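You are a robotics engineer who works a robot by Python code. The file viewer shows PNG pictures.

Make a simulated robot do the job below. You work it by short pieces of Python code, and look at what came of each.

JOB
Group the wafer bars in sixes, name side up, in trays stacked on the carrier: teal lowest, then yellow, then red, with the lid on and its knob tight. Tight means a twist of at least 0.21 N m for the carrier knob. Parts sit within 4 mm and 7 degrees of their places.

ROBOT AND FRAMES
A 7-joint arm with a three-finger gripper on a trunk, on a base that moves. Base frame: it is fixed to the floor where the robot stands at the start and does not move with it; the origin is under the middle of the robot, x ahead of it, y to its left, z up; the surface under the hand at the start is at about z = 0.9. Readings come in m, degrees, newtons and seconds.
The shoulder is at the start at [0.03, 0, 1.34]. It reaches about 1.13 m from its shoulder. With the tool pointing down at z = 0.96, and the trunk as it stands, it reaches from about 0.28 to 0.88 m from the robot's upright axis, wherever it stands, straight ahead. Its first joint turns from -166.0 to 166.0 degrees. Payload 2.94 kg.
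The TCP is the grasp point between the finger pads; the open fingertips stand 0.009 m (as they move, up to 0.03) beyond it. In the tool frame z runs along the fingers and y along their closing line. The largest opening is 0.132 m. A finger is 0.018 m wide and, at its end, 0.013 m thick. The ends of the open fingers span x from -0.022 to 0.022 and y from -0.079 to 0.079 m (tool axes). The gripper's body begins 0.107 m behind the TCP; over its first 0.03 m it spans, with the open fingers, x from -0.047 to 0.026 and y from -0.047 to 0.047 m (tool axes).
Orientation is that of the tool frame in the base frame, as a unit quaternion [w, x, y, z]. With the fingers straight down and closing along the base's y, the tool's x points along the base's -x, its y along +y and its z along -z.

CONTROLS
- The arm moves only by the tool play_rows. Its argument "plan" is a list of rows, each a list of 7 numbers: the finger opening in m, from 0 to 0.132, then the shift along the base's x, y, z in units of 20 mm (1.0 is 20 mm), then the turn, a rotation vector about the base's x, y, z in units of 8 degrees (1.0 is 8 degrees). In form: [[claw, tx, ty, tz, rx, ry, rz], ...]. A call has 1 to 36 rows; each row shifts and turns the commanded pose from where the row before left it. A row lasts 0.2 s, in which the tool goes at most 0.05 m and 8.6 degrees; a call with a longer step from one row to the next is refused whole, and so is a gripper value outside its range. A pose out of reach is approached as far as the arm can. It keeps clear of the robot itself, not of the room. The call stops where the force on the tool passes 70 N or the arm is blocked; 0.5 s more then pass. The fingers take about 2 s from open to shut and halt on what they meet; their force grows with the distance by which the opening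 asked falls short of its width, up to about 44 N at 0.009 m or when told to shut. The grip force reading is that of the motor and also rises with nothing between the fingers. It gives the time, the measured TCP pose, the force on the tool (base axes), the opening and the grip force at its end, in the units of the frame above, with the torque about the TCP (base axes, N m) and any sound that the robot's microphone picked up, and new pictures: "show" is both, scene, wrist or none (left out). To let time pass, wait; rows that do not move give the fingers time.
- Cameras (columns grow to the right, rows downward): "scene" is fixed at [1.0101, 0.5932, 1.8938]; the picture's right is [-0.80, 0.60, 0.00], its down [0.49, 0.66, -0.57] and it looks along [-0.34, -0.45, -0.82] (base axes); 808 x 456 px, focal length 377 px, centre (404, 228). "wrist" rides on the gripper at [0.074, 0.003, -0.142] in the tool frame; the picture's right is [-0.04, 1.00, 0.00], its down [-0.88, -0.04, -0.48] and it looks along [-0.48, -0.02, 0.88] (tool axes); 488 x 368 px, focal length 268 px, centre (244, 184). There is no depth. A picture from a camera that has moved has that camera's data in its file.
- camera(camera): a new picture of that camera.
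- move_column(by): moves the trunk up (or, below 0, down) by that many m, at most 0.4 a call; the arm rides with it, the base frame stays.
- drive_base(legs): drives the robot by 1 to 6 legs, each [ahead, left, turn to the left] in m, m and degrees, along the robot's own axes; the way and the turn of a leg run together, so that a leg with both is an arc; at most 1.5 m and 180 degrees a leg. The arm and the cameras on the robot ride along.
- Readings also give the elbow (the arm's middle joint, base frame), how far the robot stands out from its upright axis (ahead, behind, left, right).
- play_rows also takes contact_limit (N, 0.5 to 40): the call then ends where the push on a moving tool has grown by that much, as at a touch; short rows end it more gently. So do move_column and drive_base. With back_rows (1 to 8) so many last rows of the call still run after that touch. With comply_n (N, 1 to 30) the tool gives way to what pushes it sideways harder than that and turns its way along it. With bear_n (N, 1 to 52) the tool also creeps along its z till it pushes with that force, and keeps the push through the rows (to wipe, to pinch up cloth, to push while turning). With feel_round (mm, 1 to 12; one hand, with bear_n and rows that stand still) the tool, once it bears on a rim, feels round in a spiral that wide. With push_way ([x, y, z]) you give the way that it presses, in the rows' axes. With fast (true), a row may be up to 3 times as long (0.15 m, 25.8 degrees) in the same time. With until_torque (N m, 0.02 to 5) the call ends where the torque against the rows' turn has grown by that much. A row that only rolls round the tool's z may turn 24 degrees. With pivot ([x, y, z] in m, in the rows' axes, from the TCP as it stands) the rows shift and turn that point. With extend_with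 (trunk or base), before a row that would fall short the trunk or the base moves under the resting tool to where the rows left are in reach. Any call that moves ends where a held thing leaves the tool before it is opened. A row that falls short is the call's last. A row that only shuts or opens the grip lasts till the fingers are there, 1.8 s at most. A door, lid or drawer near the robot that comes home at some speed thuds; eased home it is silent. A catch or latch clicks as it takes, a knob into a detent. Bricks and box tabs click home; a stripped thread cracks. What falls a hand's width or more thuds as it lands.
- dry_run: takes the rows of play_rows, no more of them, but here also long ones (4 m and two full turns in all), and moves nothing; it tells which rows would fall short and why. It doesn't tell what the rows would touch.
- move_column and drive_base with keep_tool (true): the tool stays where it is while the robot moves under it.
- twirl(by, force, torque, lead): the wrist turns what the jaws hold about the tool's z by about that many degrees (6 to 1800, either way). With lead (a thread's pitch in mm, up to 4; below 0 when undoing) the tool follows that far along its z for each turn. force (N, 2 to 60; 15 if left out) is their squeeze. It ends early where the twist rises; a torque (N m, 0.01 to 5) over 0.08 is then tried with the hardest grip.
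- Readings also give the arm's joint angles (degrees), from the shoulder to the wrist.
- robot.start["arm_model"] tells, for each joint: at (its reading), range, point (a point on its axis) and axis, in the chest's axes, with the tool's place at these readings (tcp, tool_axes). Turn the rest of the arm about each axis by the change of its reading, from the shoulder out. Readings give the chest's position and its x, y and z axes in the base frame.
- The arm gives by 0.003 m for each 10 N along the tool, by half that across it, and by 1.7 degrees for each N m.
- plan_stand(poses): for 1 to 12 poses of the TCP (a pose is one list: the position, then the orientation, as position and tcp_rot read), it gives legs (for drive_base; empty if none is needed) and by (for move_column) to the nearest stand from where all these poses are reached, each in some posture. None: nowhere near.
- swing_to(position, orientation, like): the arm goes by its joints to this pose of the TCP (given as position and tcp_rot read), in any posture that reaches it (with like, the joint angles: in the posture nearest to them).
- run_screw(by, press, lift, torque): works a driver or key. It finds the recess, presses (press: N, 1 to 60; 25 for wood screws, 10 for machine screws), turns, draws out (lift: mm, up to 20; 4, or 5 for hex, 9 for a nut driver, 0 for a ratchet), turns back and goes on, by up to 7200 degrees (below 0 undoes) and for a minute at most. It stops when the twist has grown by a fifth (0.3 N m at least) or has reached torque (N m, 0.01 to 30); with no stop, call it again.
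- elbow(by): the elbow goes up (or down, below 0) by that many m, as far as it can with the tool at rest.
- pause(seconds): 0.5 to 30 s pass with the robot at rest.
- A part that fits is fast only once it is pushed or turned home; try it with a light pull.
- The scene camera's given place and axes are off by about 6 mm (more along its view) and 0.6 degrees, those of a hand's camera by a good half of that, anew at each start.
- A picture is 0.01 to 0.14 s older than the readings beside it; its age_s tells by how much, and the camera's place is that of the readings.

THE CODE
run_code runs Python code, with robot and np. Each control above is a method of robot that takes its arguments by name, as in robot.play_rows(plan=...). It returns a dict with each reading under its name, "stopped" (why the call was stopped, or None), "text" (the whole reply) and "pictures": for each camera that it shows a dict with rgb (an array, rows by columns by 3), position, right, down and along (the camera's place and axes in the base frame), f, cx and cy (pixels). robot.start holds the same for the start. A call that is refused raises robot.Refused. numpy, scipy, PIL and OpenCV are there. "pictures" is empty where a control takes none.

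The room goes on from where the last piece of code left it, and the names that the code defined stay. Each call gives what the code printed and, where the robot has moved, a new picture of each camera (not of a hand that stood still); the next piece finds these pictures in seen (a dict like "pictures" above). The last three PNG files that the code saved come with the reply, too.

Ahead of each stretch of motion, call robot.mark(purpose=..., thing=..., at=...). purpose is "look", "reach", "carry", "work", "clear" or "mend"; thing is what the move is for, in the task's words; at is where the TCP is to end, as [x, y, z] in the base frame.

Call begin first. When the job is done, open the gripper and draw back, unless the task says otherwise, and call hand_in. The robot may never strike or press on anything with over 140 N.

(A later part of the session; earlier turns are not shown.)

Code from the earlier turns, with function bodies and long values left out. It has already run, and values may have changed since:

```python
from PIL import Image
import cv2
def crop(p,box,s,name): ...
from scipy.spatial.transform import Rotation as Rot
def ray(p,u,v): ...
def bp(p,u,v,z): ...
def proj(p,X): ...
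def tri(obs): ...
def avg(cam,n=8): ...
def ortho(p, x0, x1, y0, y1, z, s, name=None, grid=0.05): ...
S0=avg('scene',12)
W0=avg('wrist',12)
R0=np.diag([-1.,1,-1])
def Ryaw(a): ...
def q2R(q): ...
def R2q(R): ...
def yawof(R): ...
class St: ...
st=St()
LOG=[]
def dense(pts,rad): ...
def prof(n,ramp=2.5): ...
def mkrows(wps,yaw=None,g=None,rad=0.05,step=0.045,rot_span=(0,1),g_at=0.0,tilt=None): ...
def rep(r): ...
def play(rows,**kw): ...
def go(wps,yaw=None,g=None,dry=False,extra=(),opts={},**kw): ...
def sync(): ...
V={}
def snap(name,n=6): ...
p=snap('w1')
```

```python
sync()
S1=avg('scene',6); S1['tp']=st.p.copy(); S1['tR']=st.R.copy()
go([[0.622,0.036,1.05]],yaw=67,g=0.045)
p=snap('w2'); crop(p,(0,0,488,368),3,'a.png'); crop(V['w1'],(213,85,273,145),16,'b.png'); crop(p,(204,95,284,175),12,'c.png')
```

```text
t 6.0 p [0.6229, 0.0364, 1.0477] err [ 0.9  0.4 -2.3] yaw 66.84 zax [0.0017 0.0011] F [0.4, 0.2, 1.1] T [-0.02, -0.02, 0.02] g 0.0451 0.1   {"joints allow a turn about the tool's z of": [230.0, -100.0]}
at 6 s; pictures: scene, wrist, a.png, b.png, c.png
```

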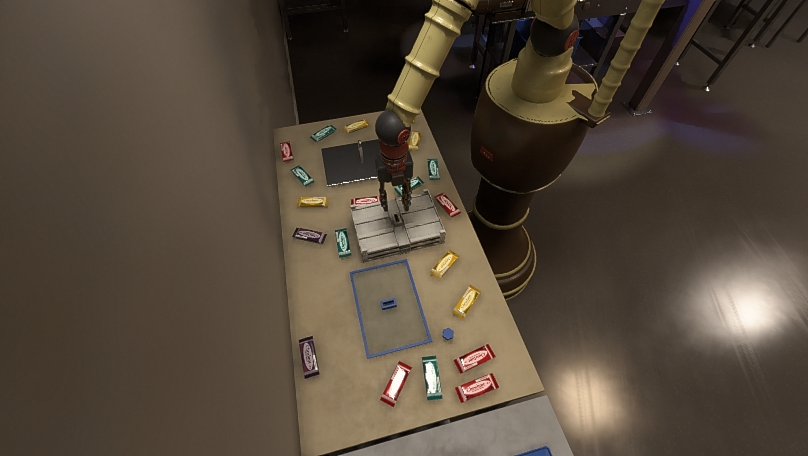

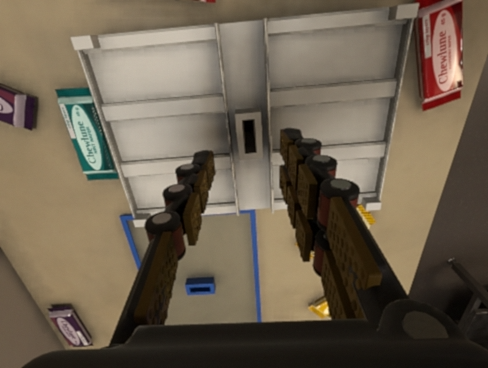

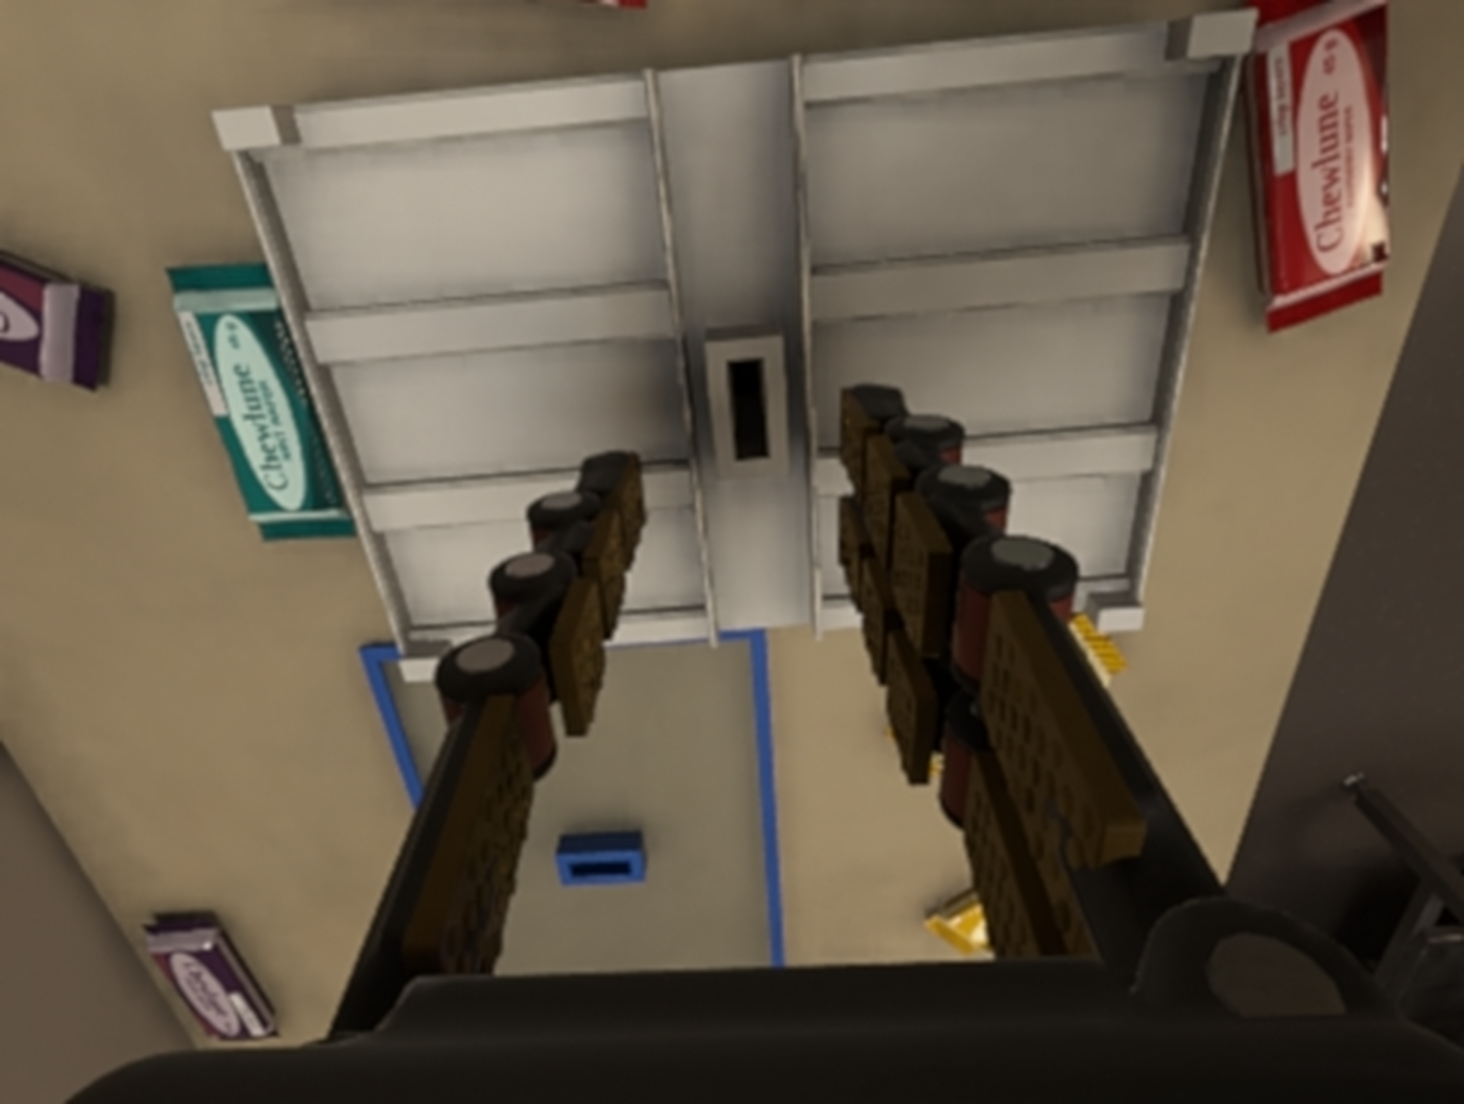

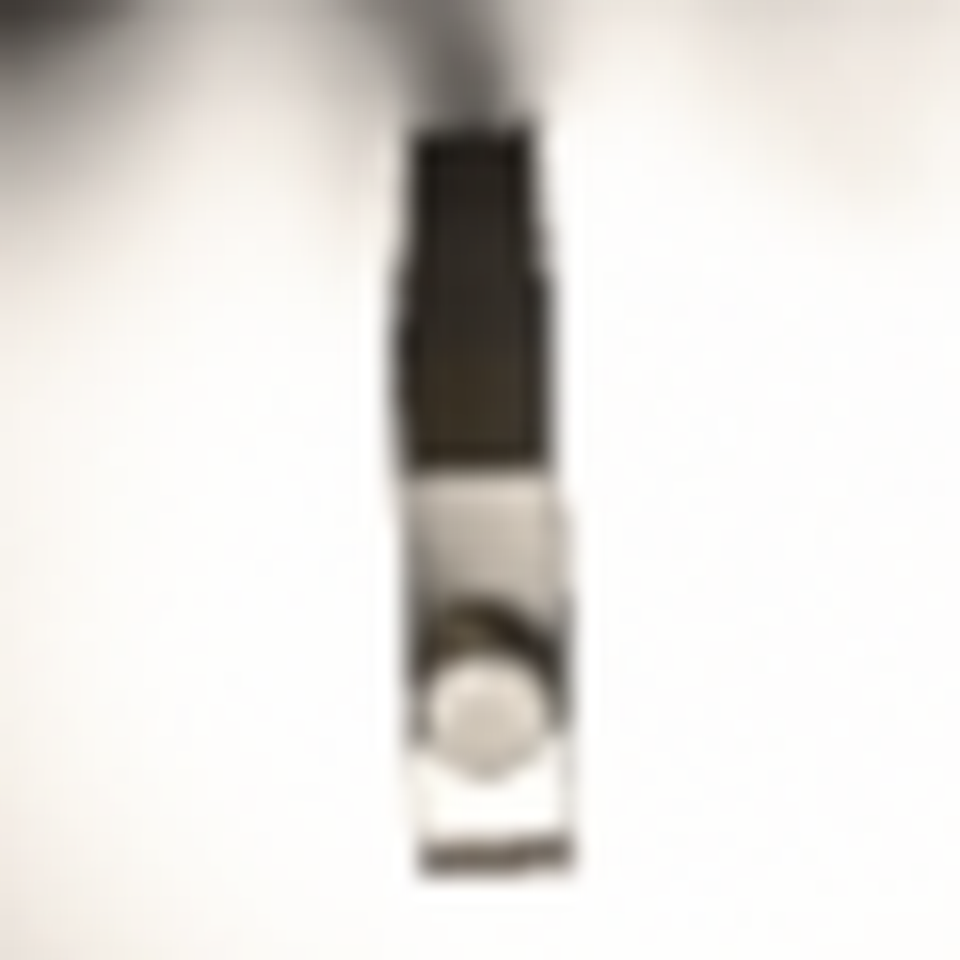

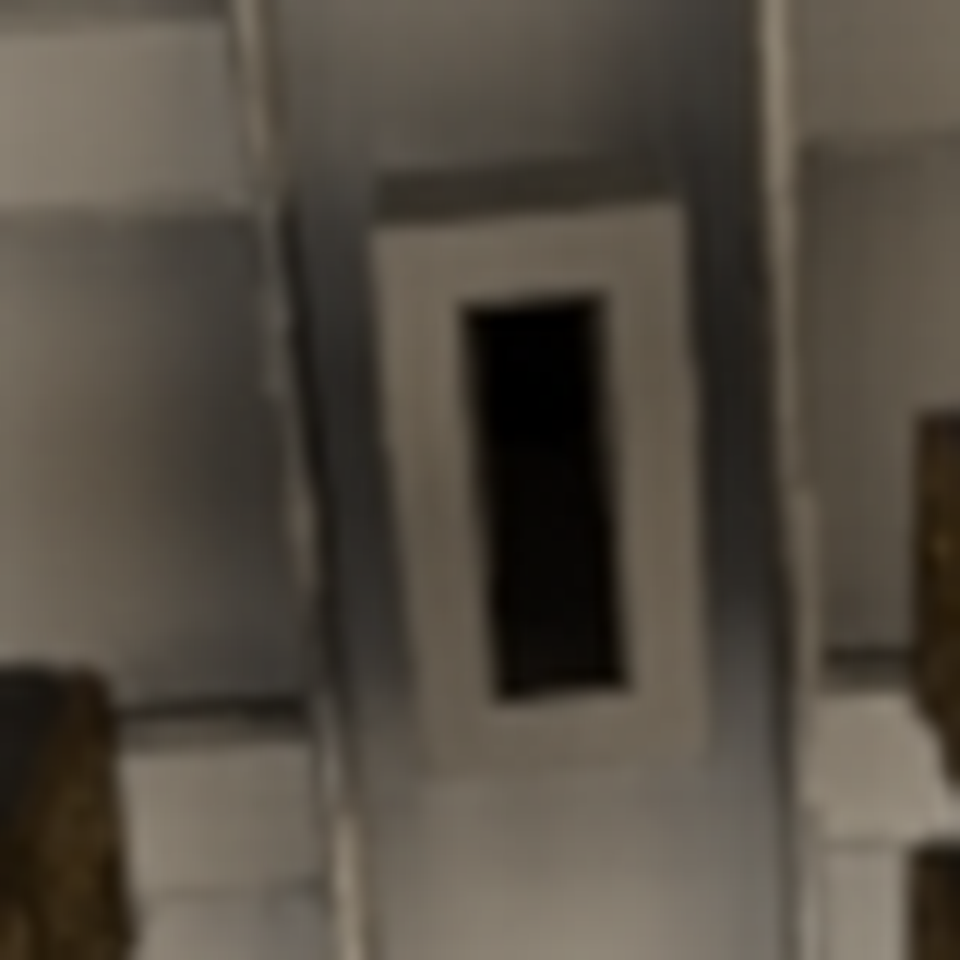

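```python
from scipy.ndimage import map_coordinates, gaussian_filter1d
from scipy.optimize import least_squares
def edge(p,a,b,t0=.08,t1=.92,w=2.5,n=40):
    a=np.array(a,float);b=np.array(b,float);d=(b-a)/np.linalg.norm(b-a);nn=np.array([-d[1],d[0]])
    im=p['rgb'].astype(float);ss=np.arange(-w,w+.01,.1);pts=[]
    for t in np.linspace(t0,t1,n):
        c=a+(b-a)*t;q=c+ss[:,None]*nn-.5
        v=np.stack([map_coordinates(im[...,k],[q[:,1],q[:,0]],order=1,mode='nearest') for k in range(3)],1)
        gr=np.linalg.norm(gaussian_filter1d(v,5,axis=0,order=1,mode='nearest'),axis=1);pts.append(c+ss[gr.argmax()]*nn)
    pts=np.array(pts,np.float32);vx,vy,x0,y0=cv2.fitLine(pts,cv2.DIST_HUBER,0.3,.001,.001).ravel()
    l=np.array([-vy,vx,vy*x0-vx*y0]);res=pts@l[:2]+l[2]
    return l,res
def inter(l,m):
    x=np.cross(l,m);return x[:2]/x[2]
def quad(p,c,spans=None,w=2.5):
    ls=[]
    for i in range(4):
        sp=(spans or {}).get(i,(.08,.92));l,r=edge(p,c[i],c[(i+1)%4],*sp,w=w);ls.append(l)
    return np.array([inter(ls[i-1],ls[i]) for i in range(4)])
V['s']=S0
sc=lambda u,v:(265+u/6,95+v/6); sb=lambda u,v:(285+u/6,240+v/6); s12=lambda u,v:(340+u/12,180+v/12)
q_s=quad(S0,[sc(768,252),sc(338,324),sc(372,541),sc(834,460)],w=1.5)
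q_0=quad(W0,np.array([(847,290),(683,677),(930,749),(1150,410)])/3,{2:(.05,.45),3:(.2,.95)})
q_1=quad(V['w1'],np.array([(1130,6),(311,52),(435,548),(1054,522)])/3,{2:(.33,.65)})
print(q_s,q_0,q_1)
print(np.round(edge(V['w1'],(1130/3,2),(311/3,52/3))[1],2))
hole=quad(V['w2'],[(204+u/12,95+v/12) for u,v in [(460,305),(605,293),(633,690),(497,703)]],{0:(.25,.75),2:(.25,.75)},w=2);print(hole)
dc=lambda q:inter(np.cross([*q[0],1],[*q[2],1]),np.cross([*q[1],1],[*q[3],1]))
OBS=[]
for i,nm in enumerate('ABCD'):
    OBS+=[(nm,'s',q_s[i],.5),(nm,'w0',q_0[i],.3 if i<3 else .6),(nm,'w1',q_1[i],.3 if i<2 else .5)]
t3=lambda u,v:(u/3,v/3)
OBS+=[('stud','w0',(270+625/16,165+780/16),.6),('stud','w1',(213+487/16,85+717/16),.3),
('hub','s',s12(680,455),.4),('hub','w2',dc(hole),.3),
('h1','w1',t3(847,940),.6),('h2','w1',t3(891,939),.6),('h1','w2',(204+372/12,95+230/12),.4),('h2','w2',(204+685/12,95+202/12),.4),
('T1','w2',t3(213,112),.5),('T1','w1',t3(601,868),.7),('T1','s',s12(122,305),.6),('T2','w2',t3(1257,9),.5),('T2','s',s12(1050,105),.6),
('T3','w2',t3(1142,628),.5),('T3','s',s12(1270,620),.6),('T4','w2',t3(404,680),.5),('T4','s',s12(262,855),.6),
('L1','w2',t3(359,646),.5),('L1','s',sb(388,193),.5),('L2','w2',t3(764,629),.6),('L2','s',sb(732,114),.5),('LH','w2',t3(601,868),.5),('LH','s',sb(620,377),.5)]
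def corr(p,cw,cs):
    q=dict(p)
    if 'tR' in p:
        T=p['tR'];dR=T@Rot.from_rotvec(cw[3:]).as_matrix()@T.T;dp=T@cw[:3]
    else: dR=Rot.from_rotvec(cs[3:]).as_matrix();dp=cs[:3]
    q['position']=p['position']+dp
    for k in('right','down','along'):q[k]=dR@p[k]
    return q
def BA(extra=None,verbose=True):
    global CW,CS,PT
    names=sorted({o[0] for o in OBS});X0=np.array([tri([(V[o[1]],*o[2]) for o in OBS if o[0]==n])[0] for n in names])
    def f(x):
        cw,cs=x[:6],x[6:12];X=dict(zip(names,x[12:].reshape(-1,3)));C={k:corr(V[k],cw,cs) for k in {o[1] for o in OBS}}
        r=[(proj(C[o[1]],X[o[0]])-o[2])/o[3] for o in OBS]
        r+=[cw[:3]/.003,cw[3:]/np.radians(.35),cs[:3]/.006,cs[3:]/np.radians(.6)]
        r+=[np.diff([X[k][2] for k in 'ABCD'])/.0003,np.diff([X[k][2] for k in ('T1','T2','T3','T4')])/.0003,np.diff([X[k][2] for k in ('hub','h1','h2')])/.0003]
        r+=[(np.mean([X[k] for k in 'ABCD'],0)-X['stud'])[:2]/.0005]
        if extra: r+=extra(X,cw)
        return np.concatenate(r)
    s=least_squares(f,np.r_[np.zeros(12),X0.ravel()],x_scale=.001,loss='soft_l1');CW,CS=s.x[:6],s.x[6:12];PT=dict(zip(names,s.x[12:].reshape(-1,3)))
    sd=np.sqrt(np.diag(np.linalg.inv(s.jac.T@s.jac)))
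    print('cw',np.round(CW[:3]*1000,1),np.round(np.degrees(CW[3:]),2),'sd',np.round(sd[:3]*1000,1),np.round(np.degrees(sd[3:6]),2),'cs',np.round(CS[:3]*1000,1),np.round(np.degrees(CS[3:]),2),'cost',s.cost)
    if verbose:
      for i,n in enumerate(names):print(n,np.round(PT[n],4),np.round(sd[12+3*i:15+3*i]*1000,1),[(o[1],np.round(s.fun[2*j:2*j+2]*o[3],1).tolist()) for j,o in enumerate(OBS) if o[0]==n])
BA()
C=lambda k:corr(V[k] if isinstance(k,str) else k,CW,CS)
for k in('w0','w1','w2'):
    p=V[k];print(p['tR'].T@(p['position']-p['tp']),p['tR'].T@p['along'],p['tR'].T@p['right'])
```

```text
[[392.67004 136.86452]
 [321.2447  148.80171]
 [327.23264 185.16206]
 [404.1562  171.38475]] [[282.15527  96.16484]
 [227.54501 226.3963 ]
 [309.75418 250.60728]
 [383.54865 136.85667]] [[377.47144     1.7702656]
 [103.50863    17.585659 ]
 [145.42575   182.24156  ]
 [350.6756    174.09106  ]]
[-0.25  0.44 -0.07 -0.18  0.11  0.   -0.01  0.38 -0.02 -0.03  0.16 -0.15
 -0.06  0.33 -0.08  0.01  0.2  -0.11  0.08  0.27 -0.03 -0.04  0.25 -0.06
  0.03  0.32  0.01  0.    0.19 -0.02 -0.03  0.26 -0.04  0.05  0.24 -0.07
  0.02  0.31  0.    0.09]
[[242.26039 120.82525]
 [254.14804 119.38801]
 [256.25803 152.22275]
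 [245.36867 153.63205]]
cw [ 1.9 -2.3  0.5] [-0.01  0.1   0.18] sd [1.2 1.5 3. ] [0.17 0.14 0.11] cs [2.7 9.2 2.2] [-0.2  -0.01 -0.08] cost 8.807493697068466
A [ 0.3819 -0.3167  0.9061] [0.7 0.8 3.5] [('s', [-0.2, -0.4]), ('w0', [0.0, 0.2]), ('w1', [0.1, -0.0])]
B [ 0.6344 -0.4239  0.9062] [1.3 1.2 3.5] [('s', [-0.2, -0.3]), ('w0', [-0.0, -0.1]), ('w1', [-0.0, 0.0])]
C [ 0.7079 -0.2507  0.9063] [1.6 0.9 3.5] [('s', [0.2, 0.3]), ('w0', [0.1, -0.1]), ('w1', [-0.4, -0.1])]
D [ 0.4564 -0.1422  0.9064] [0.9 0.9 3.5] [('s', [0.1, 0.4]), ('w0', [-0.4, -0.6]), ('w1', [-0.1, 0.1])]
L1 [0.8263 0.0787 0.8998] [1.9 1.3 3.8] [('w2', [0.1, 0.0]), ('s', [-0.3, -0.1])]
L2 [0.6633 0.1469 0.9019] [1.2 1.6 3.9] [('w2', [0.1, 0.0]), ('s', [-0.2, 0.0])]
LH [0.7931 0.2331 0.9126] [1.6 1.8 3.7] [('w2', [-0.0, -0.0]), ('s', [0.1, -0.0])]
T1 [ 0.7079 -0.0904  0.9595] [1.1 1.  3.3] [('w2', [0.1, 0.0]), ('w1', [-0.7, 0.0]), ('s', [0.1, -0.4])]
T2 [0.4688 0.0022 0.9595] [1.1 1.1 3.3] [('w2', [-0.0, 0.0]), ('s', [0.2, -0.6])]
T3 [0.5327 0.1676 0.9595] [0.9 1.5 3.3] [('w2', [0.0, 0.1]), ('s', [-0.1, -0.2])]
T4 [0.773  0.0745 0.9596] [1.3 1.3 3.3] [('w2', [0.0, -0.1]), ('s', [-0.1, 0.2])]
h1 [0.6236 0.0158 0.9556] [0.9 1.2 3.3] [('w1', [0.1, 0.5]), ('w2', [-0.0, -0.1])]
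h2 [0.6024 0.024  0.9556] [0.9 1.2 3.3] [('w1', [0.2, 0.1]), ('w2', [-0.1, -0.0])]
hub [0.6211 0.0401 0.9557] [0.9 1.2 3.3] [('s', [0.3, 1.2]), ('w2', [-0.0, -0.1])]
stud [ 0.5452 -0.2834  1.0007] [1.  0.7 3.6] [('w0', [-0.1, -0.1]), ('w1', [0.0, 0.0])]
[ 0.07307722  0.00383032 -0.14214689] [-0.4745179  -0.02290833  0.88000957] [-4.68974148e-02  9.98908696e-01  7.06111282e-04]
[ 0.07355605  0.00275639 -0.14162606] [-0.47245455 -0.01894091  0.88111096] [-0.04282505  0.99905461 -0.00152859]
[ 0.07281784  0.00383117 -0.14292601] [-0.47229604 -0.02009619  0.88121197] [-0.04635778  0.99893361 -0.00192257]
at 6 s; pictures: none, as the robot has not moved
```

```python
def cropg(p,box,s,name,gam=1.0,step=10):
    im=(255*(p['rgb']/255.)**gam).astype(np.uint8)
    im=Image.fromarray(im).crop(box);im=np.array(im.resize((im.width*s,im.height*s),Image.BICUBIC))
    for u in range(-(-box[0]//step)*step,box[2],step):
        for v in range(-(-box[1]//step)*step,box[3],step): cv2.circle(im,((u-box[0])*s,(v-box[1])*s),1,(0,255,255),-1)
        cv2.putText(im,str(u),((u-box[0])*s-10,12),0,.4,(0,255,255),1)
    for v in range(-(-box[1]//step)*step,box[3],step): cv2.putText(im,str(v),(0,(v-box[1])*s+4),0,.4,(0,255,255),1)
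    Image.fromarray(im).save(name)
def orthoR(p,c,ang,hx,hy,z,s,name=None,grid=0.01,gam=1):
    # local frame: right = direction ang, up = ang+90
    e1=np.array([np.cos(np.radians(ang)),np.sin(np.radians(ang)),0]);e2=np.array([-e1[1],e1[0],0])
    W=int(round(2*hx*s));H=int(round(2*hy*s));a=-hx+(np.arange(W)+.5)/s;b=hy-(np.arange(H)+.5)/s
    X=np.array([c[0],c[1],z])+a[None,:,None]*e1+b[:,None,None]*e2
    uv=(proj(p,X)-.5).astype(np.float32);im=cv2.remap(p['rgb'],uv[...,0],uv[...,1],cv2.INTER_CUBIC)
    im=(255*(im/255.)**gam).astype(np.uint8)
    if grid:
        for i in range(-int(hx/grid),int(hx/grid)+1):
            for j in range(-int(hy/grid),int(hy/grid)+1):
                cv2.circle(im,(int((hx+i*grid)*s),int((hy-j*grid)*s)),1 if i and j else 2,(0,255,255) if i and j else (255,0,255),-1)
            if i%2==0: cv2.putText(im,'%d'%round(i*grid*1000),(int((hx+i*grid)*s)-8,10),0,.35,(0,255,0),1)
        for j in range(-int(hy/grid),int(hy/grid)+1): cv2.putText(im,'%d'%round(j*grid*1000),(0,int((hy-j*grid)*s)+4),0,.35,(0,255,0),1)
    if name: Image.fromarray(im).save(name)
    return im
ang=lambda d:np.degrees(np.arctan2(d[1],d[0]))
print('plate',ang(PT['B']-PT['A']),ang(PT['C']-PT['D']),ang(PT['C']-PT['B'])-90,ang(PT['D']-PT['A'])-90)
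print('tray',ang(PT['T1']-PT['T2']),ang(PT['T4']-PT['T3']),ang(PT['T4']-PT['T1'])-90,np.mean([PT['T%d'%i] for i in (1,2,3,4)],0))
cropg(V['w1'],(160,115,340,215),8,'a.png',.55)
orthoR(C('w2'),(0.6206,0.0385),-21.2,.14,.1,0.946,5000,'b.png')
cropg(S1,(325,75,385,170),11,'c.png',.6)
print([bp(C('w2'),*h,0.9595) for h in hole])
```

```text
plate -23.00677195408741 -23.342708143210952 -22.963787501471856 -23.14253758072664
tray -21.16998908821849 -21.159261018084592 -21.514731813413775 [0.62060035 0.03846094 0.95955413]
[array([0.62001027, 0.02297826, 0.9595    ]), array([0.61023639, 0.02635733, 0.9595    ]), array([0.62126884, 0.05462793, 0.9595    ]), array([0.6308406 , 0.05149279, 0.9595    ])]
at 6 s; pictures: a.png, b.png, c.png
```

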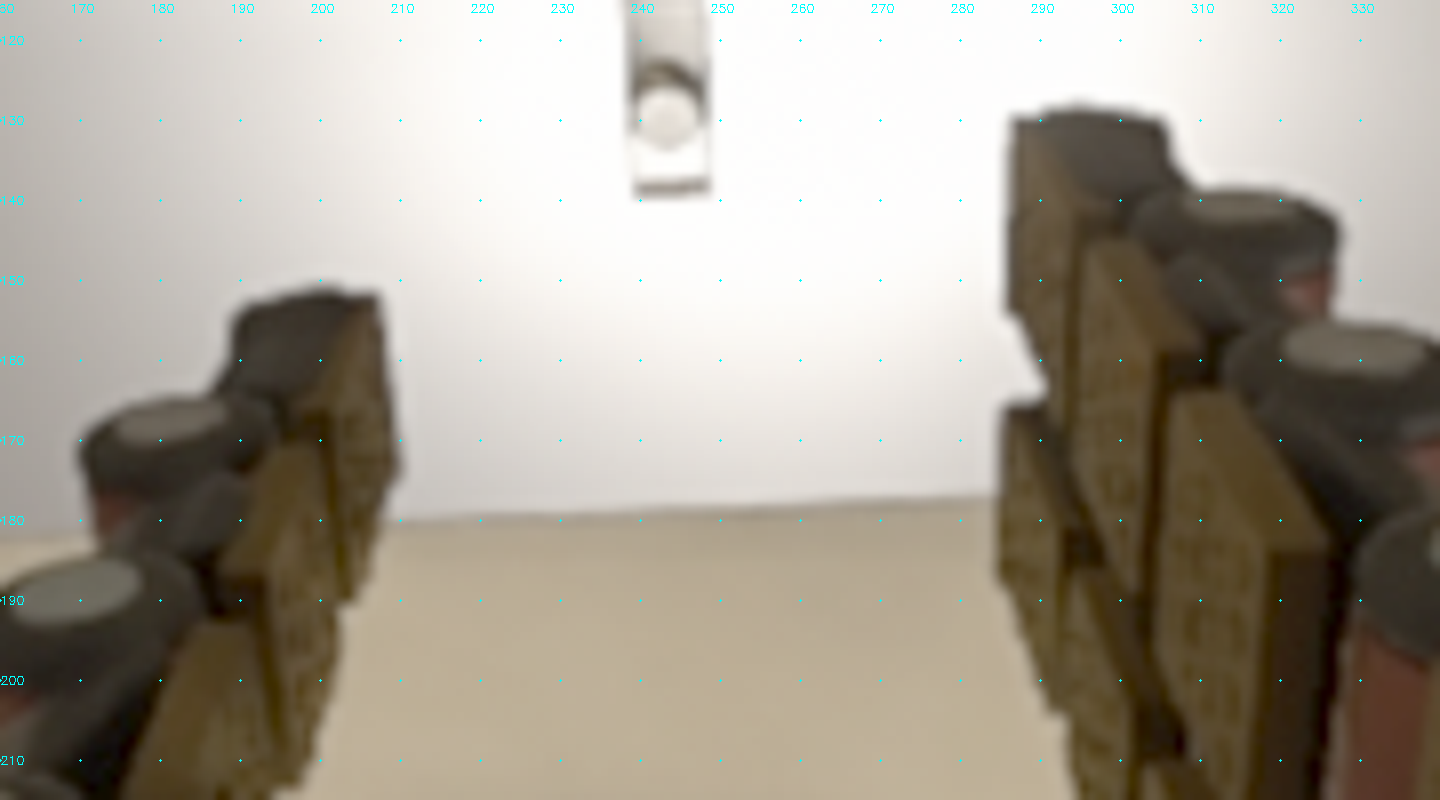

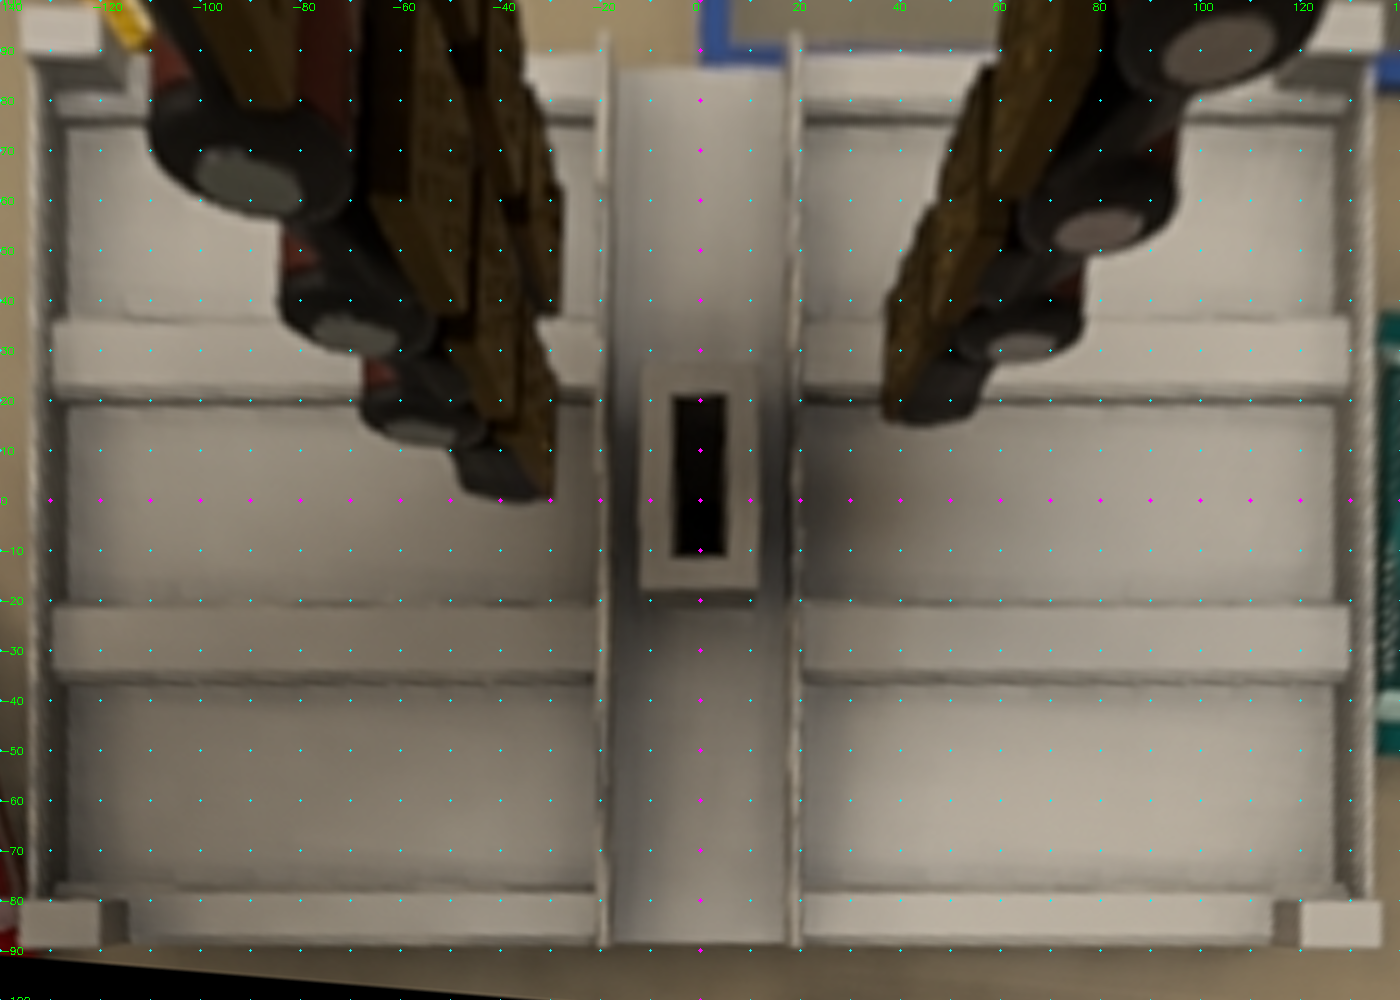

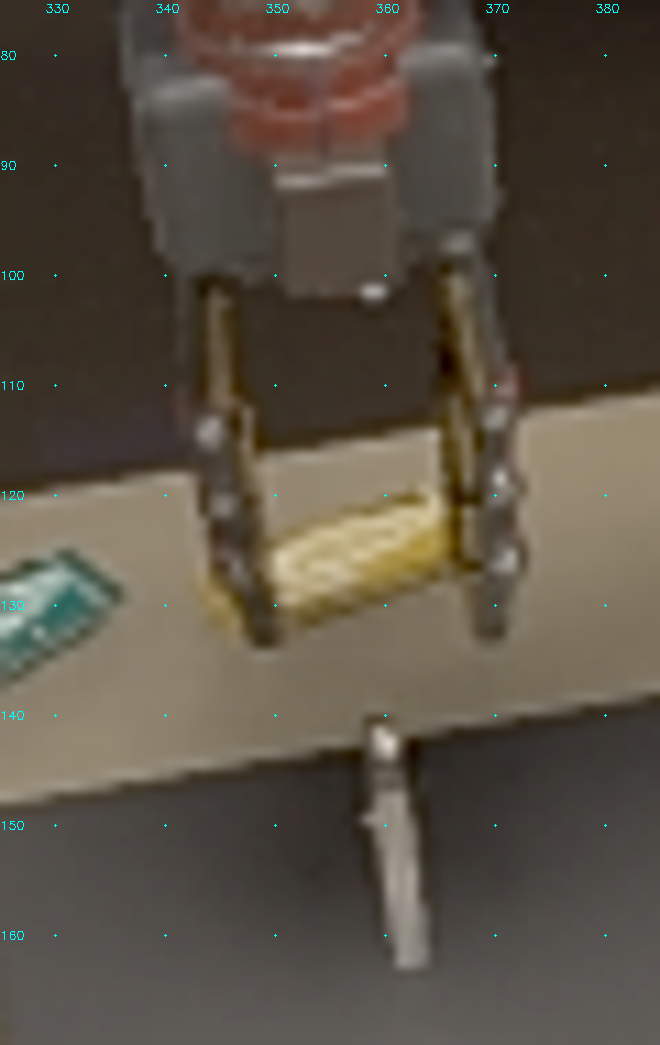

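```python
def intool(p):
    q=dict(p);T=p['tR'];q['position']=T.T@(p['position']-p['tp'])
    for k in('right','down','along'):q[k]=T.T@p[k]
    return q
tips=[(207.6,151.8),(210,174),(286.2,129.6),(285.8,154),(285,166),(284.6,187.5)]
for z in (.018,.021,.024,.027,.03):
    print(z,[np.round(bp(intool(C('w1')),*t,z)[:2]*1000,1).tolist() for t in tips])
cropg(V['w0'],(100,150,170,220),10,'a.png',.5);cropg(V['w0'],(335,125,405,225),10,'b.png',.5)
for z in (.02,.025,.03):
    print(z,[np.round(proj(C('s'),S1['tp']+S1['tR']@np.array(a+[z])),1) for a in ([-.009,-.0262],[-.009,-.039],[-.022,.0262],[-.022,.039],[.022,.0262])])
cropg(V['w1'],(190,245,340,330),9,'c.png',.8)
```

```text
0.018 [[14.6, -25.1], [-1.0, -25.3], [26.7, 24.1], [10.8, 24.3], [2.5, 24.0], [-13.5, 24.1]]
0.021 [[13.4, -25.6], [-2.4, -25.7], [25.7, 24.5], [9.6, 24.7], [1.1, 24.4], [-15.2, 24.6]]
0.024 [[12.3, -26.1], [-3.9, -26.2], [24.8, 25.0], [8.4, 25.2], [-0.3, 24.9], [-16.8, 25.0]]
0.027 [[11.2, -26.6], [-5.3, -26.7], [23.9, 25.4], [7.1, 25.6], [-1.7, 25.3], [-18.5, 25.5]]
0.03 [[10.0, -27.0], [-6.8, -27.2], [23.0, 25.9], [5.9, 26.1], [-3.0, 25.8], [-20.2, 25.9]]
0.02 [array([350.9, 130.1]), array([347.1, 130.7]), array([367.4, 130.1]), array([371.2, 129.5]), array([365. , 121.5])]
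0.025 [array([351.1, 131.3]), array([347.2, 131.9]), array([367.5, 131.3]), array([371.3, 130.7]), array([365.1, 122.7])]
0.03 [array([351.3, 132.4]), array([347.4, 133.1]), array([367.6, 132.5]), array([371.5, 131.8]), array([365.2, 123.9])]
at 6 s; pictures: a.png, b.png, c.png
```

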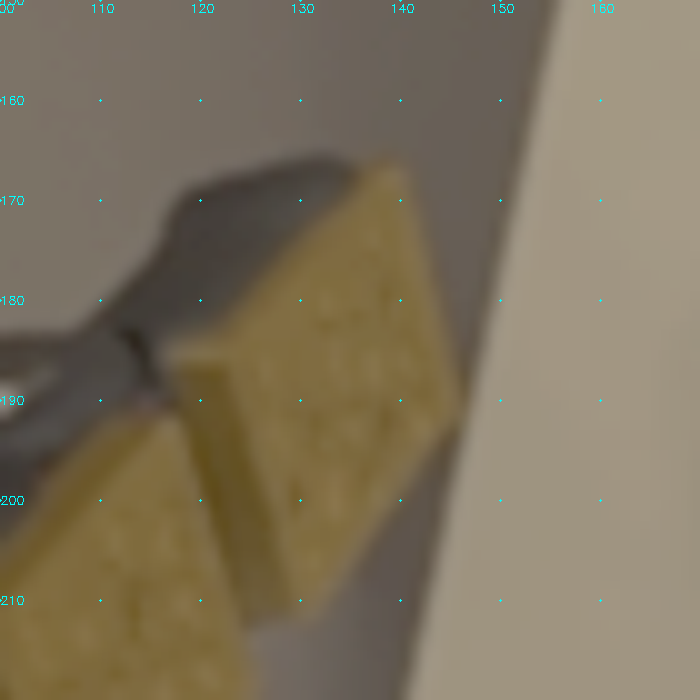

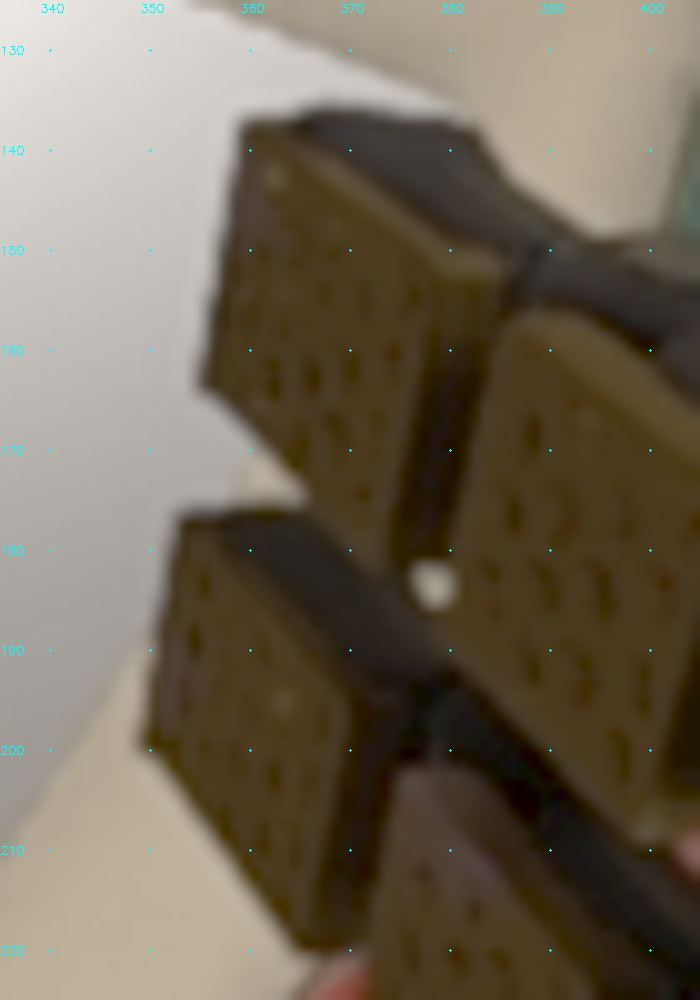

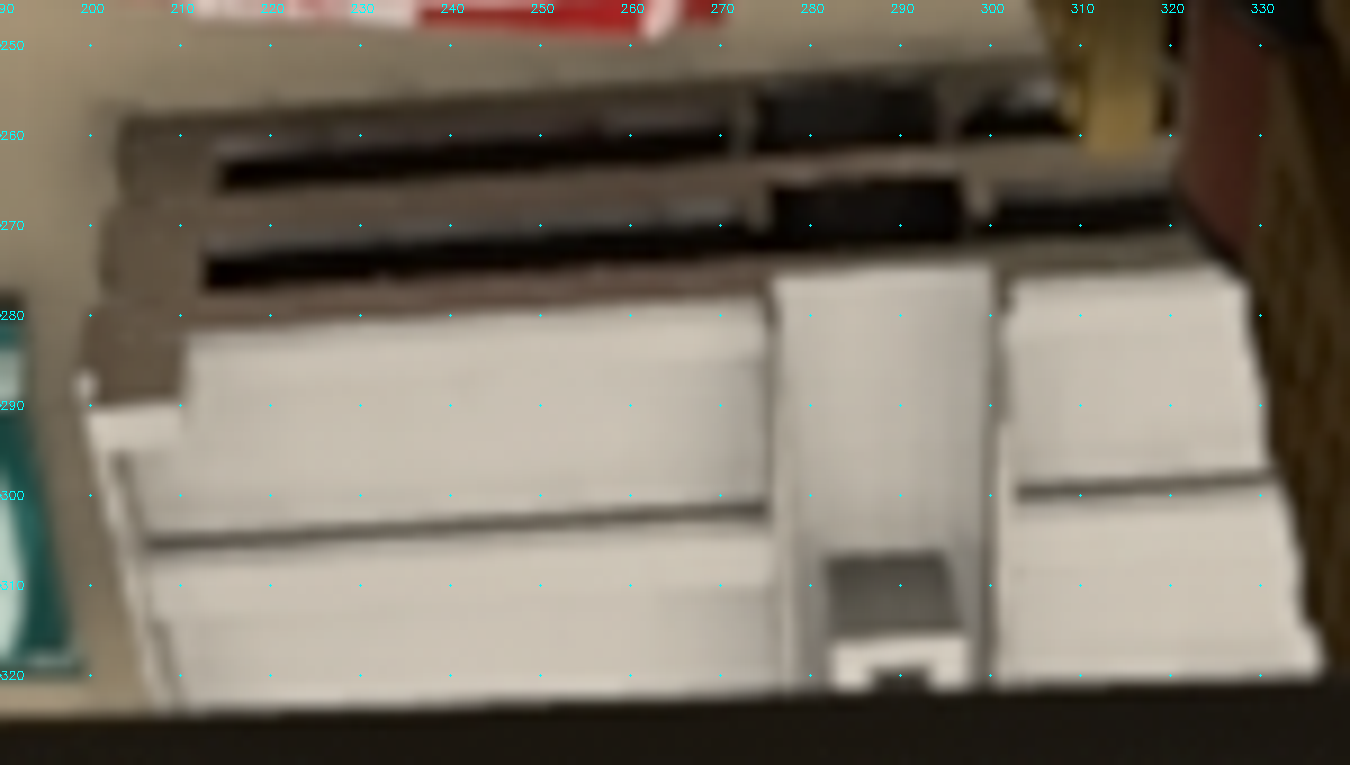

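```python
def setobs(n,v,uv,s=.5):
    global OBS
    OBS=[o for o in OBS if not(o[0]==n and o[1]==v)]+[(n,v,np.array(uv,float),s)]
setobs('h1','w1',(282.6,315.7));setobs('h2','w1',(297.2,315));setobs('T1','w1',(199.7,290.2))
tips0=[(140.3,165.3),(146.8,190.5),(359,137),(354.8,164),(353,176.5),(348.6,199.5)]
def fing(X,cw):
    r=[]
    for k,tp,g,zt,sz in(('w0',tips0,.132,.0085,.0015),('w1',tips,.0524,.027,.002)):
        c=intool(corr(V[k],cw,None));Q=np.array([bp(c,*t,zt) for t in tp]);gap=Q[2:,1].mean()-Q[:2,1].mean()
        zg=c['position'][2]+(zt-c['position'][2])*g/gap;sg=.0008/g*.16
        z=(zg/sg**2+zt/sz**2)/(1/sg**2+1/sz**2);Q=np.array([bp(c,*t,z) for t in tp])
        r+=[np.array([(zg-zt)/np.hypot(sg,sz),(Q[2:,1].mean()+Q[:2,1].mean())/2/.0006,Q[:,0].mean()/.0009])]
    return r
BA(fing);print(fing(PT,CW))
for z in (.024,.027,.03): print(z,[np.round(bp(intool(C('w1')),*t,z)[:2]*1000,1).tolist() for t in tips])
for z in (.006,.009): print(z,[np.round(bp(intool(C('w0')),*t,z)[:2]*1000,1).tolist() for t in tips0])
print(np.mean([PT['T%d'%i] for i in (1,2,3,4)],0),np.mean([PT[k] for k in 'ABCD'],0))
for z in np.arange(.895,.965,.01): print(z,proj(C('w1'),[*PT['T1'][:2],z]))
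orthoR(C('w1'),PT['stud'][:2],-23.1,.03,.04,PT['A'][2],10000,'a.png',.005)
orthoR(C('w1'),PT['stud'][:2],-23.1,.03,.04,.98,10000,'b.png',.005)
```

```text
cw [ 0.9 -2.2 -0.8] [-0.04  0.17  0.1 ] sd [0.8 0.7 1.4] [0.13 0.11 0.09] cs [1.9 8.3 1.4] [-0.2   0.06 -0.03] cost 7.165673082939111
A [ 0.382  -0.3163  0.9081] [0.6 0.5 1.9] [('s', [-0.2, -0.4]), ('w0', [0.0, 0.2]), ('w1', [0.1, -0.0])]
B [ 0.6343 -0.423   0.9082] [0.9 0.8 1.9] [('s', [-0.2, -0.3]), ('w0', [-0.0, -0.1]), ('w1', [-0.0, 0.0])]
C [ 0.7072 -0.25    0.9083] [1.1 0.7 1.9] [('s', [0.2, 0.3]), ('w0', [0.1, -0.1]), ('w1', [-0.4, -0.1])]
D [ 0.4563 -0.142   0.9083] [0.7 0.9 1.9] [('s', [0.1, 0.4]), ('w0', [-0.4, -0.6]), ('w1', [-0.1, 0.1])]
L1 [0.8252 0.0792 0.902 ] [1.5 1.  2.4] [('w2', [0.1, 0.0]), ('s', [-0.3, -0.1])]
L2 [0.6628 0.1469 0.9043] [0.9 1.4 2.6] [('w2', [0.1, 0.0]), ('s', [-0.2, 0.0])]
LH [0.7919 0.233  0.9147] [1.3 1.5 2.3] [('w2', [-0.1, -0.0]), ('s', [0.1, -0.0])]
T1 [ 0.7076 -0.0893  0.9618] [0.7 0.7 1.7] [('w2', [0.0, 0.0]), ('s', [0.2, -0.3]), ('w1', [-0.2, -0.0])]
T2 [0.4693 0.0026 0.9618] [0.8 0.7 1.7] [('w2', [-0.0, 0.0]), ('s', [0.2, -0.4])]
T3 [0.5327 0.1673 0.9618] [0.6 1.2 1.7] [('w2', [0.0, 0.0]), ('s', [-0.1, -0.1])]
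T4 [0.772  0.075  0.9618] [1.  0.9 1.7] [('w2', [0.0, -0.1]), ('s', [-0.1, 0.2])]
h1 [0.6231 0.0159 0.9606] [0.5 0.7 1.8] [('w2', [0.0, -0.0]), ('w1', [-0.0, 0.2])]
h2 [0.6022 0.0238 0.9606] [0.5 0.7 1.8] [('w2', [-0.0, -0.0]), ('w1', [0.1, 0.1])]
hub [0.6206 0.0398 0.9606] [0.5 0.7 1.8] [('s', [0.2, 0.5]), ('w2', [-0.0, -0.0])]
stud [ 0.545  -0.2829  1.0028] [0.5 0.5 2.1] [('w0', [0.0, -0.0]), ('w1', [0.0, 0.0])]
[array([-0.03471338,  0.67565081, -0.47968628]), array([-0.09305749, -0.47167862,  1.68671349])]
0.024 [[11.0, -26.0], [-5.3, -26.1], [23.7, 25.5], [7.1, 25.7], [-1.6, 25.4], [-18.3, 25.5]]
0.027 [[9.9, -26.5], [-6.7, -26.6], [22.8, 25.9], [5.9, 26.1], [-3.0, 25.8], [-20.0, 26.0]]
0.03 [[8.7, -27.0], [-8.2, -27.1], [21.9, 26.3], [4.7, 26.6], [-4.4, 26.3], [-21.6, 26.4]]
0.006 [[10.1, -64.6], [-7.5, -64.5], [21.7, 65.4], [4.7, 65.4], [-3.8, 65.6], [-20.5, 65.1]]
0.009 [[8.8, -65.9], [-9.1, -65.8], [20.6, 66.7], [3.3, 66.7], [-5.4, 66.8], [-22.4, 66.4]]
[0.62039649 0.03891512 0.96180661] [ 0.54495931 -0.28280703  0.90821413]
0.895 [205.45828402 256.67038244]
0.905 [204.67506563 261.09984033]
0.915 [203.85908744 265.71456986]
0.925 [203.00825018 270.52644339]
0.935 [202.12027128 275.54836982]
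0.9450000000000001 [201.19266447 280.79441024]
0.9550000000000001 [200.22271648 286.27990936]
at 6 s; pictures: a.png, b.png
```

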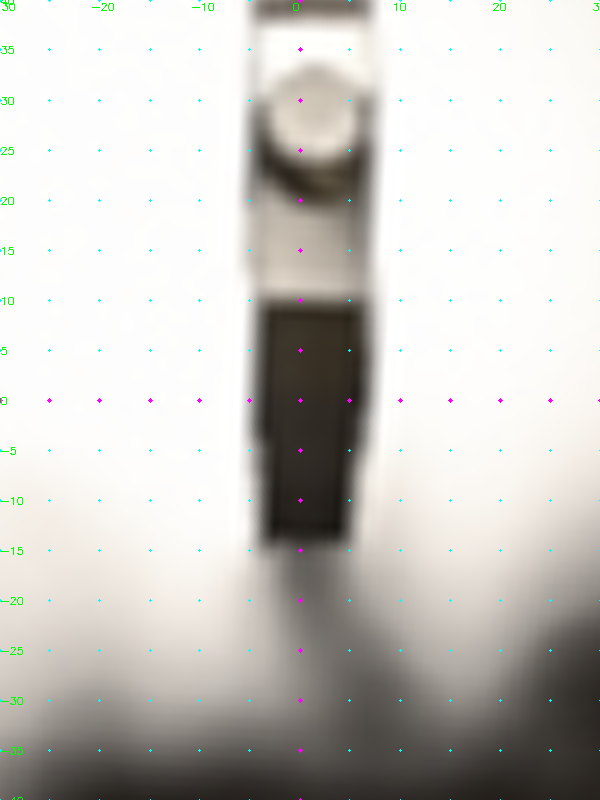

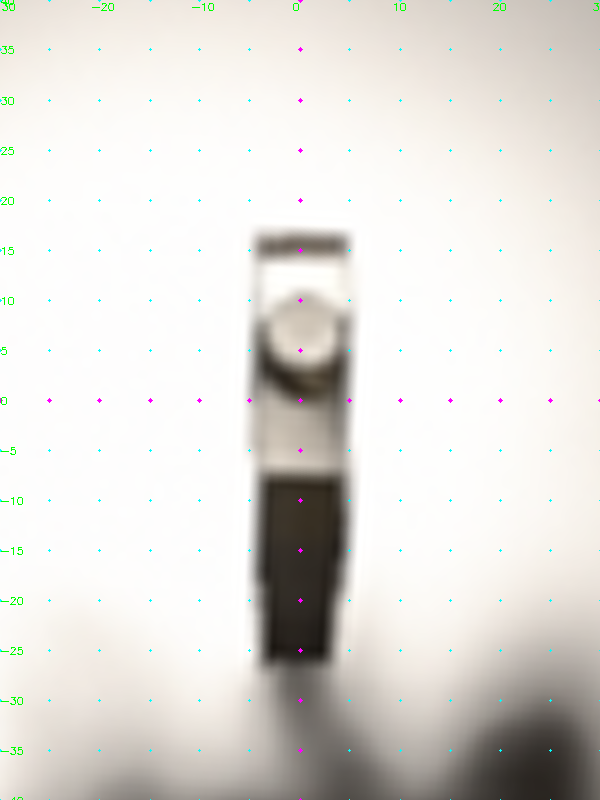

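```python
sync()
robot.mark(purpose='reach',thing='top tray',at=[0.6204,0.039,0.984])
go([[0.6204,0.039,0.998]],yaw=68.8,g=0.032)
p=snap('w3')
def camtcp(p):
    return p['tR'].T@(p['position']-p['tp']),p['tR'].T@p['along'],p['tR'].T@p['right']
print(camtcp(p))
orthoR(C('w3'),(0.6204,0.039),-21.2,.04,.04,0.9615,10000,'a.png',.005,.6)
```

```text
t 7.2 p [0.6195, 0.0373, 0.9977] err [-0.9 -1.7 -0.3] yaw 69.13 zax [ 0.0011 -0.0016] F [-0.6, -0.3, 0.2] T [-0.02, 0.0, -0.01] g 0.0326 0.0   {"joints allow a turn about the tool's z of": [230.0, -100.0]}
(array([ 0.07330256,  0.00409153, -0.14272381]), array([-0.47528498, -0.02287665,  0.87949985]), array([-0.04420072,  0.99899805,  0.00200353]))
at 7 s; pictures: scene, wrist, a.png
```

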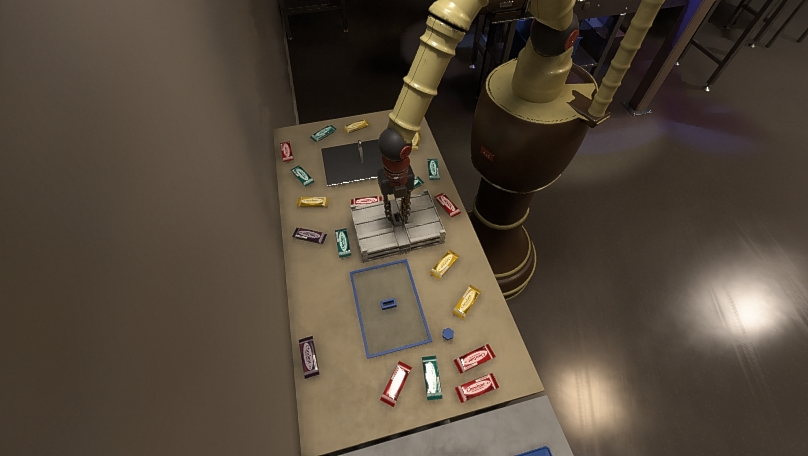

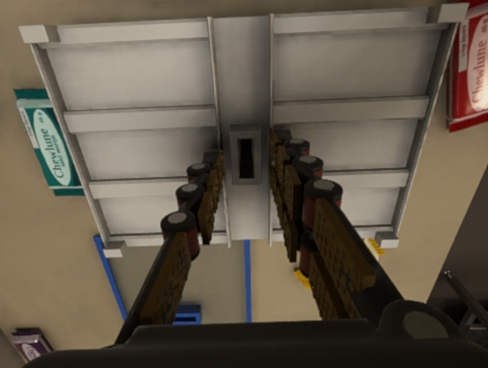

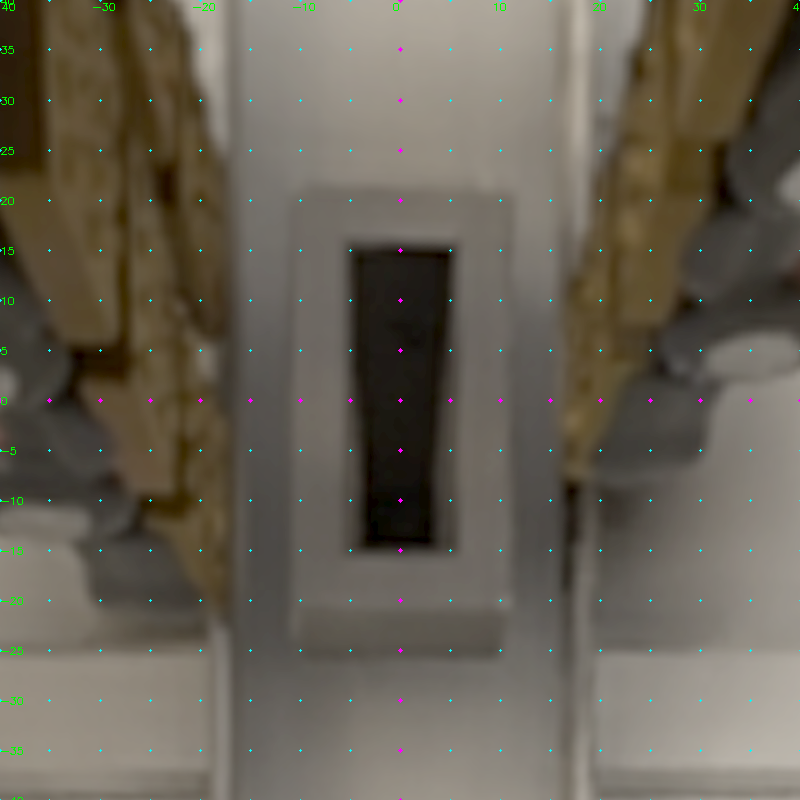

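```python
CT=[]
def addct(p):
    M=np.stack([p['right'],p['down'],p['along']],1);CT.append((p['tR'].T@(p['position']-p['tp']),p['tR'].T@M))
for k in('w0','w1','w2','w3'):addct(V[k])
def tcpc(p):
    t=np.mean([c[0] for c in CT],0);M0=Rot.from_matrix([c[1] for c in CT]).mean().as_matrix()
    M=Rot.from_matrix(np.stack([p['right'],p['down'],p['along']],1)).as_matrix();R=M@M0.T
    return p['position']-R@t,R
cmd=V['w0']['tp'].copy()
for k,prev,tg in(('w0',None,None),('w1','w0',[0.546,-0.275,1.08]),('w2','w1',[0.622,0.036,1.05]),('w3','w2',[0.6204,0.039,0.998])):
    if prev: cmd=cmd+np.array(tg)-V[prev]['tp']
    a,R=tcpc(V[k]);print(k,np.round((a-cmd)*1000,1),np.round((V[k]['tp']-cmd)*1000,1),round(yawof(R),2),np.round(R[:2,2],4),np.round(a,4))
```

```text
w0 [ 0.2 -0.1 -0.1] [0. 0. 0.] 0.01 [-0.001   0.0011] [ 0.3749 -0.3757  1.2092]
w1 [-0.  -0.6  3.1] [-0.3  0.1  3.9] 66.97 [-0.0001  0.0004] [ 0.546  -0.2756  1.0831]
w2 [0.3 0.8 2.1] [0.6 0.5 1.6] 66.77 [-0.0006  0.0004] [0.6226 0.0367 1.0482]
w3 [-0.4 -1.   1.8] [-0.3 -1.2  1.3] 69.18 [ 0.004  -0.0007] [0.6194 0.0375 0.9982]
at 7 s; pictures: none, as the robot has not moved
```

```python
def syncc(p=None):
    if p is None:
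        p=robot.camera(camera='wrist')['pictures']['wrist'];p['tp']=np.array(st.r['position']);p['tR']=q2R(st.r['tcp_rot'])
    addct(p);a,R=tcpc(p);st.p=a;st.R=R;y=yawof(R);st.yaw=y+360*round((st.yaw-y)/360)
def where():
    p=robot.camera(camera='wrist')['pictures']['wrist'];p['tp']=np.array(st.r['position']);p['tR']=q2R(st.r['tcp_rot']);addct(p)
    a,R=tcpc(p);print('   cam tcp',np.round(a,4),'d',np.round((a-st.p)*1000,1),'yaw %.2f'%yawof(R),np.round(R[:2,2],4));return a,R
st.p=st.p+np.array([-.0005,-.0007,0])
r=go([[0.6204,0.039,0.982]],step=.003,opts=dict(contact_limit=3));where();print(r['text'])
```

```text
t 9.0 p [0.6207, 0.039, 0.9879] err [0.3 0.  5.9] yaw 69.13 zax [ 0.0011 -0.0016] F [0.9, 0.6, 1.4] T [0.03, -0.01, 0.0] g 0.032 0.0 STOP stopped in row 7: the force on the tool changed by as much as was asked; the commanded pose now lies on the row's line, as far along as the tool got {"joints allow a turn about the tool's z of": [230.0, -100.0], 'stopped in row 7': "the force on the tool changed by as much as was asked; the commanded pose now lies on the row's line, as far along as the tool got"}
   cam tcp [0.6208 0.0391 0.9881] d [0.1 0.1 0.2] yaw 69.14 [0.003  0.0003]
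time: 9.0
position: [0.6207, 0.039, 0.9879]
tcp_rot: [0.0, -0.567, 0.823, -0.001]
ft_force: [0.9, 0.6, 1.4]
torque: [0.03, -0.01, 0.0]
grip_width: 0.032
grip_force: 0.0
joint angles: [-3.7, 32.7, 29.8, 86.9, 0.0, 30.2, -65.3]
elbow: [0.3672, 0.0205, 1.5969]
joints allow a turn about the tool's z of: [230.0, -100.0]
trunk travel left (down, up): [-0.404, 0.136]
robot x, y, heading: [0.0018, -0.0007, 0.2]
stands out: [0.675, 0.27, 0.277, 0.27]
chest position: [0.0083, 0.0011, 1.339]
chest axes: [[1.0, 0.0, -0.0057], [0.0, 1.0, -0.0013], [0.0057, 0.0013, 1.0]]
stopped in row 7: the force on the tool changed by as much as was asked; the commanded pose now lies on the row's line, as far along as the tool got
at 9 s; pictures: scene, wrist
```

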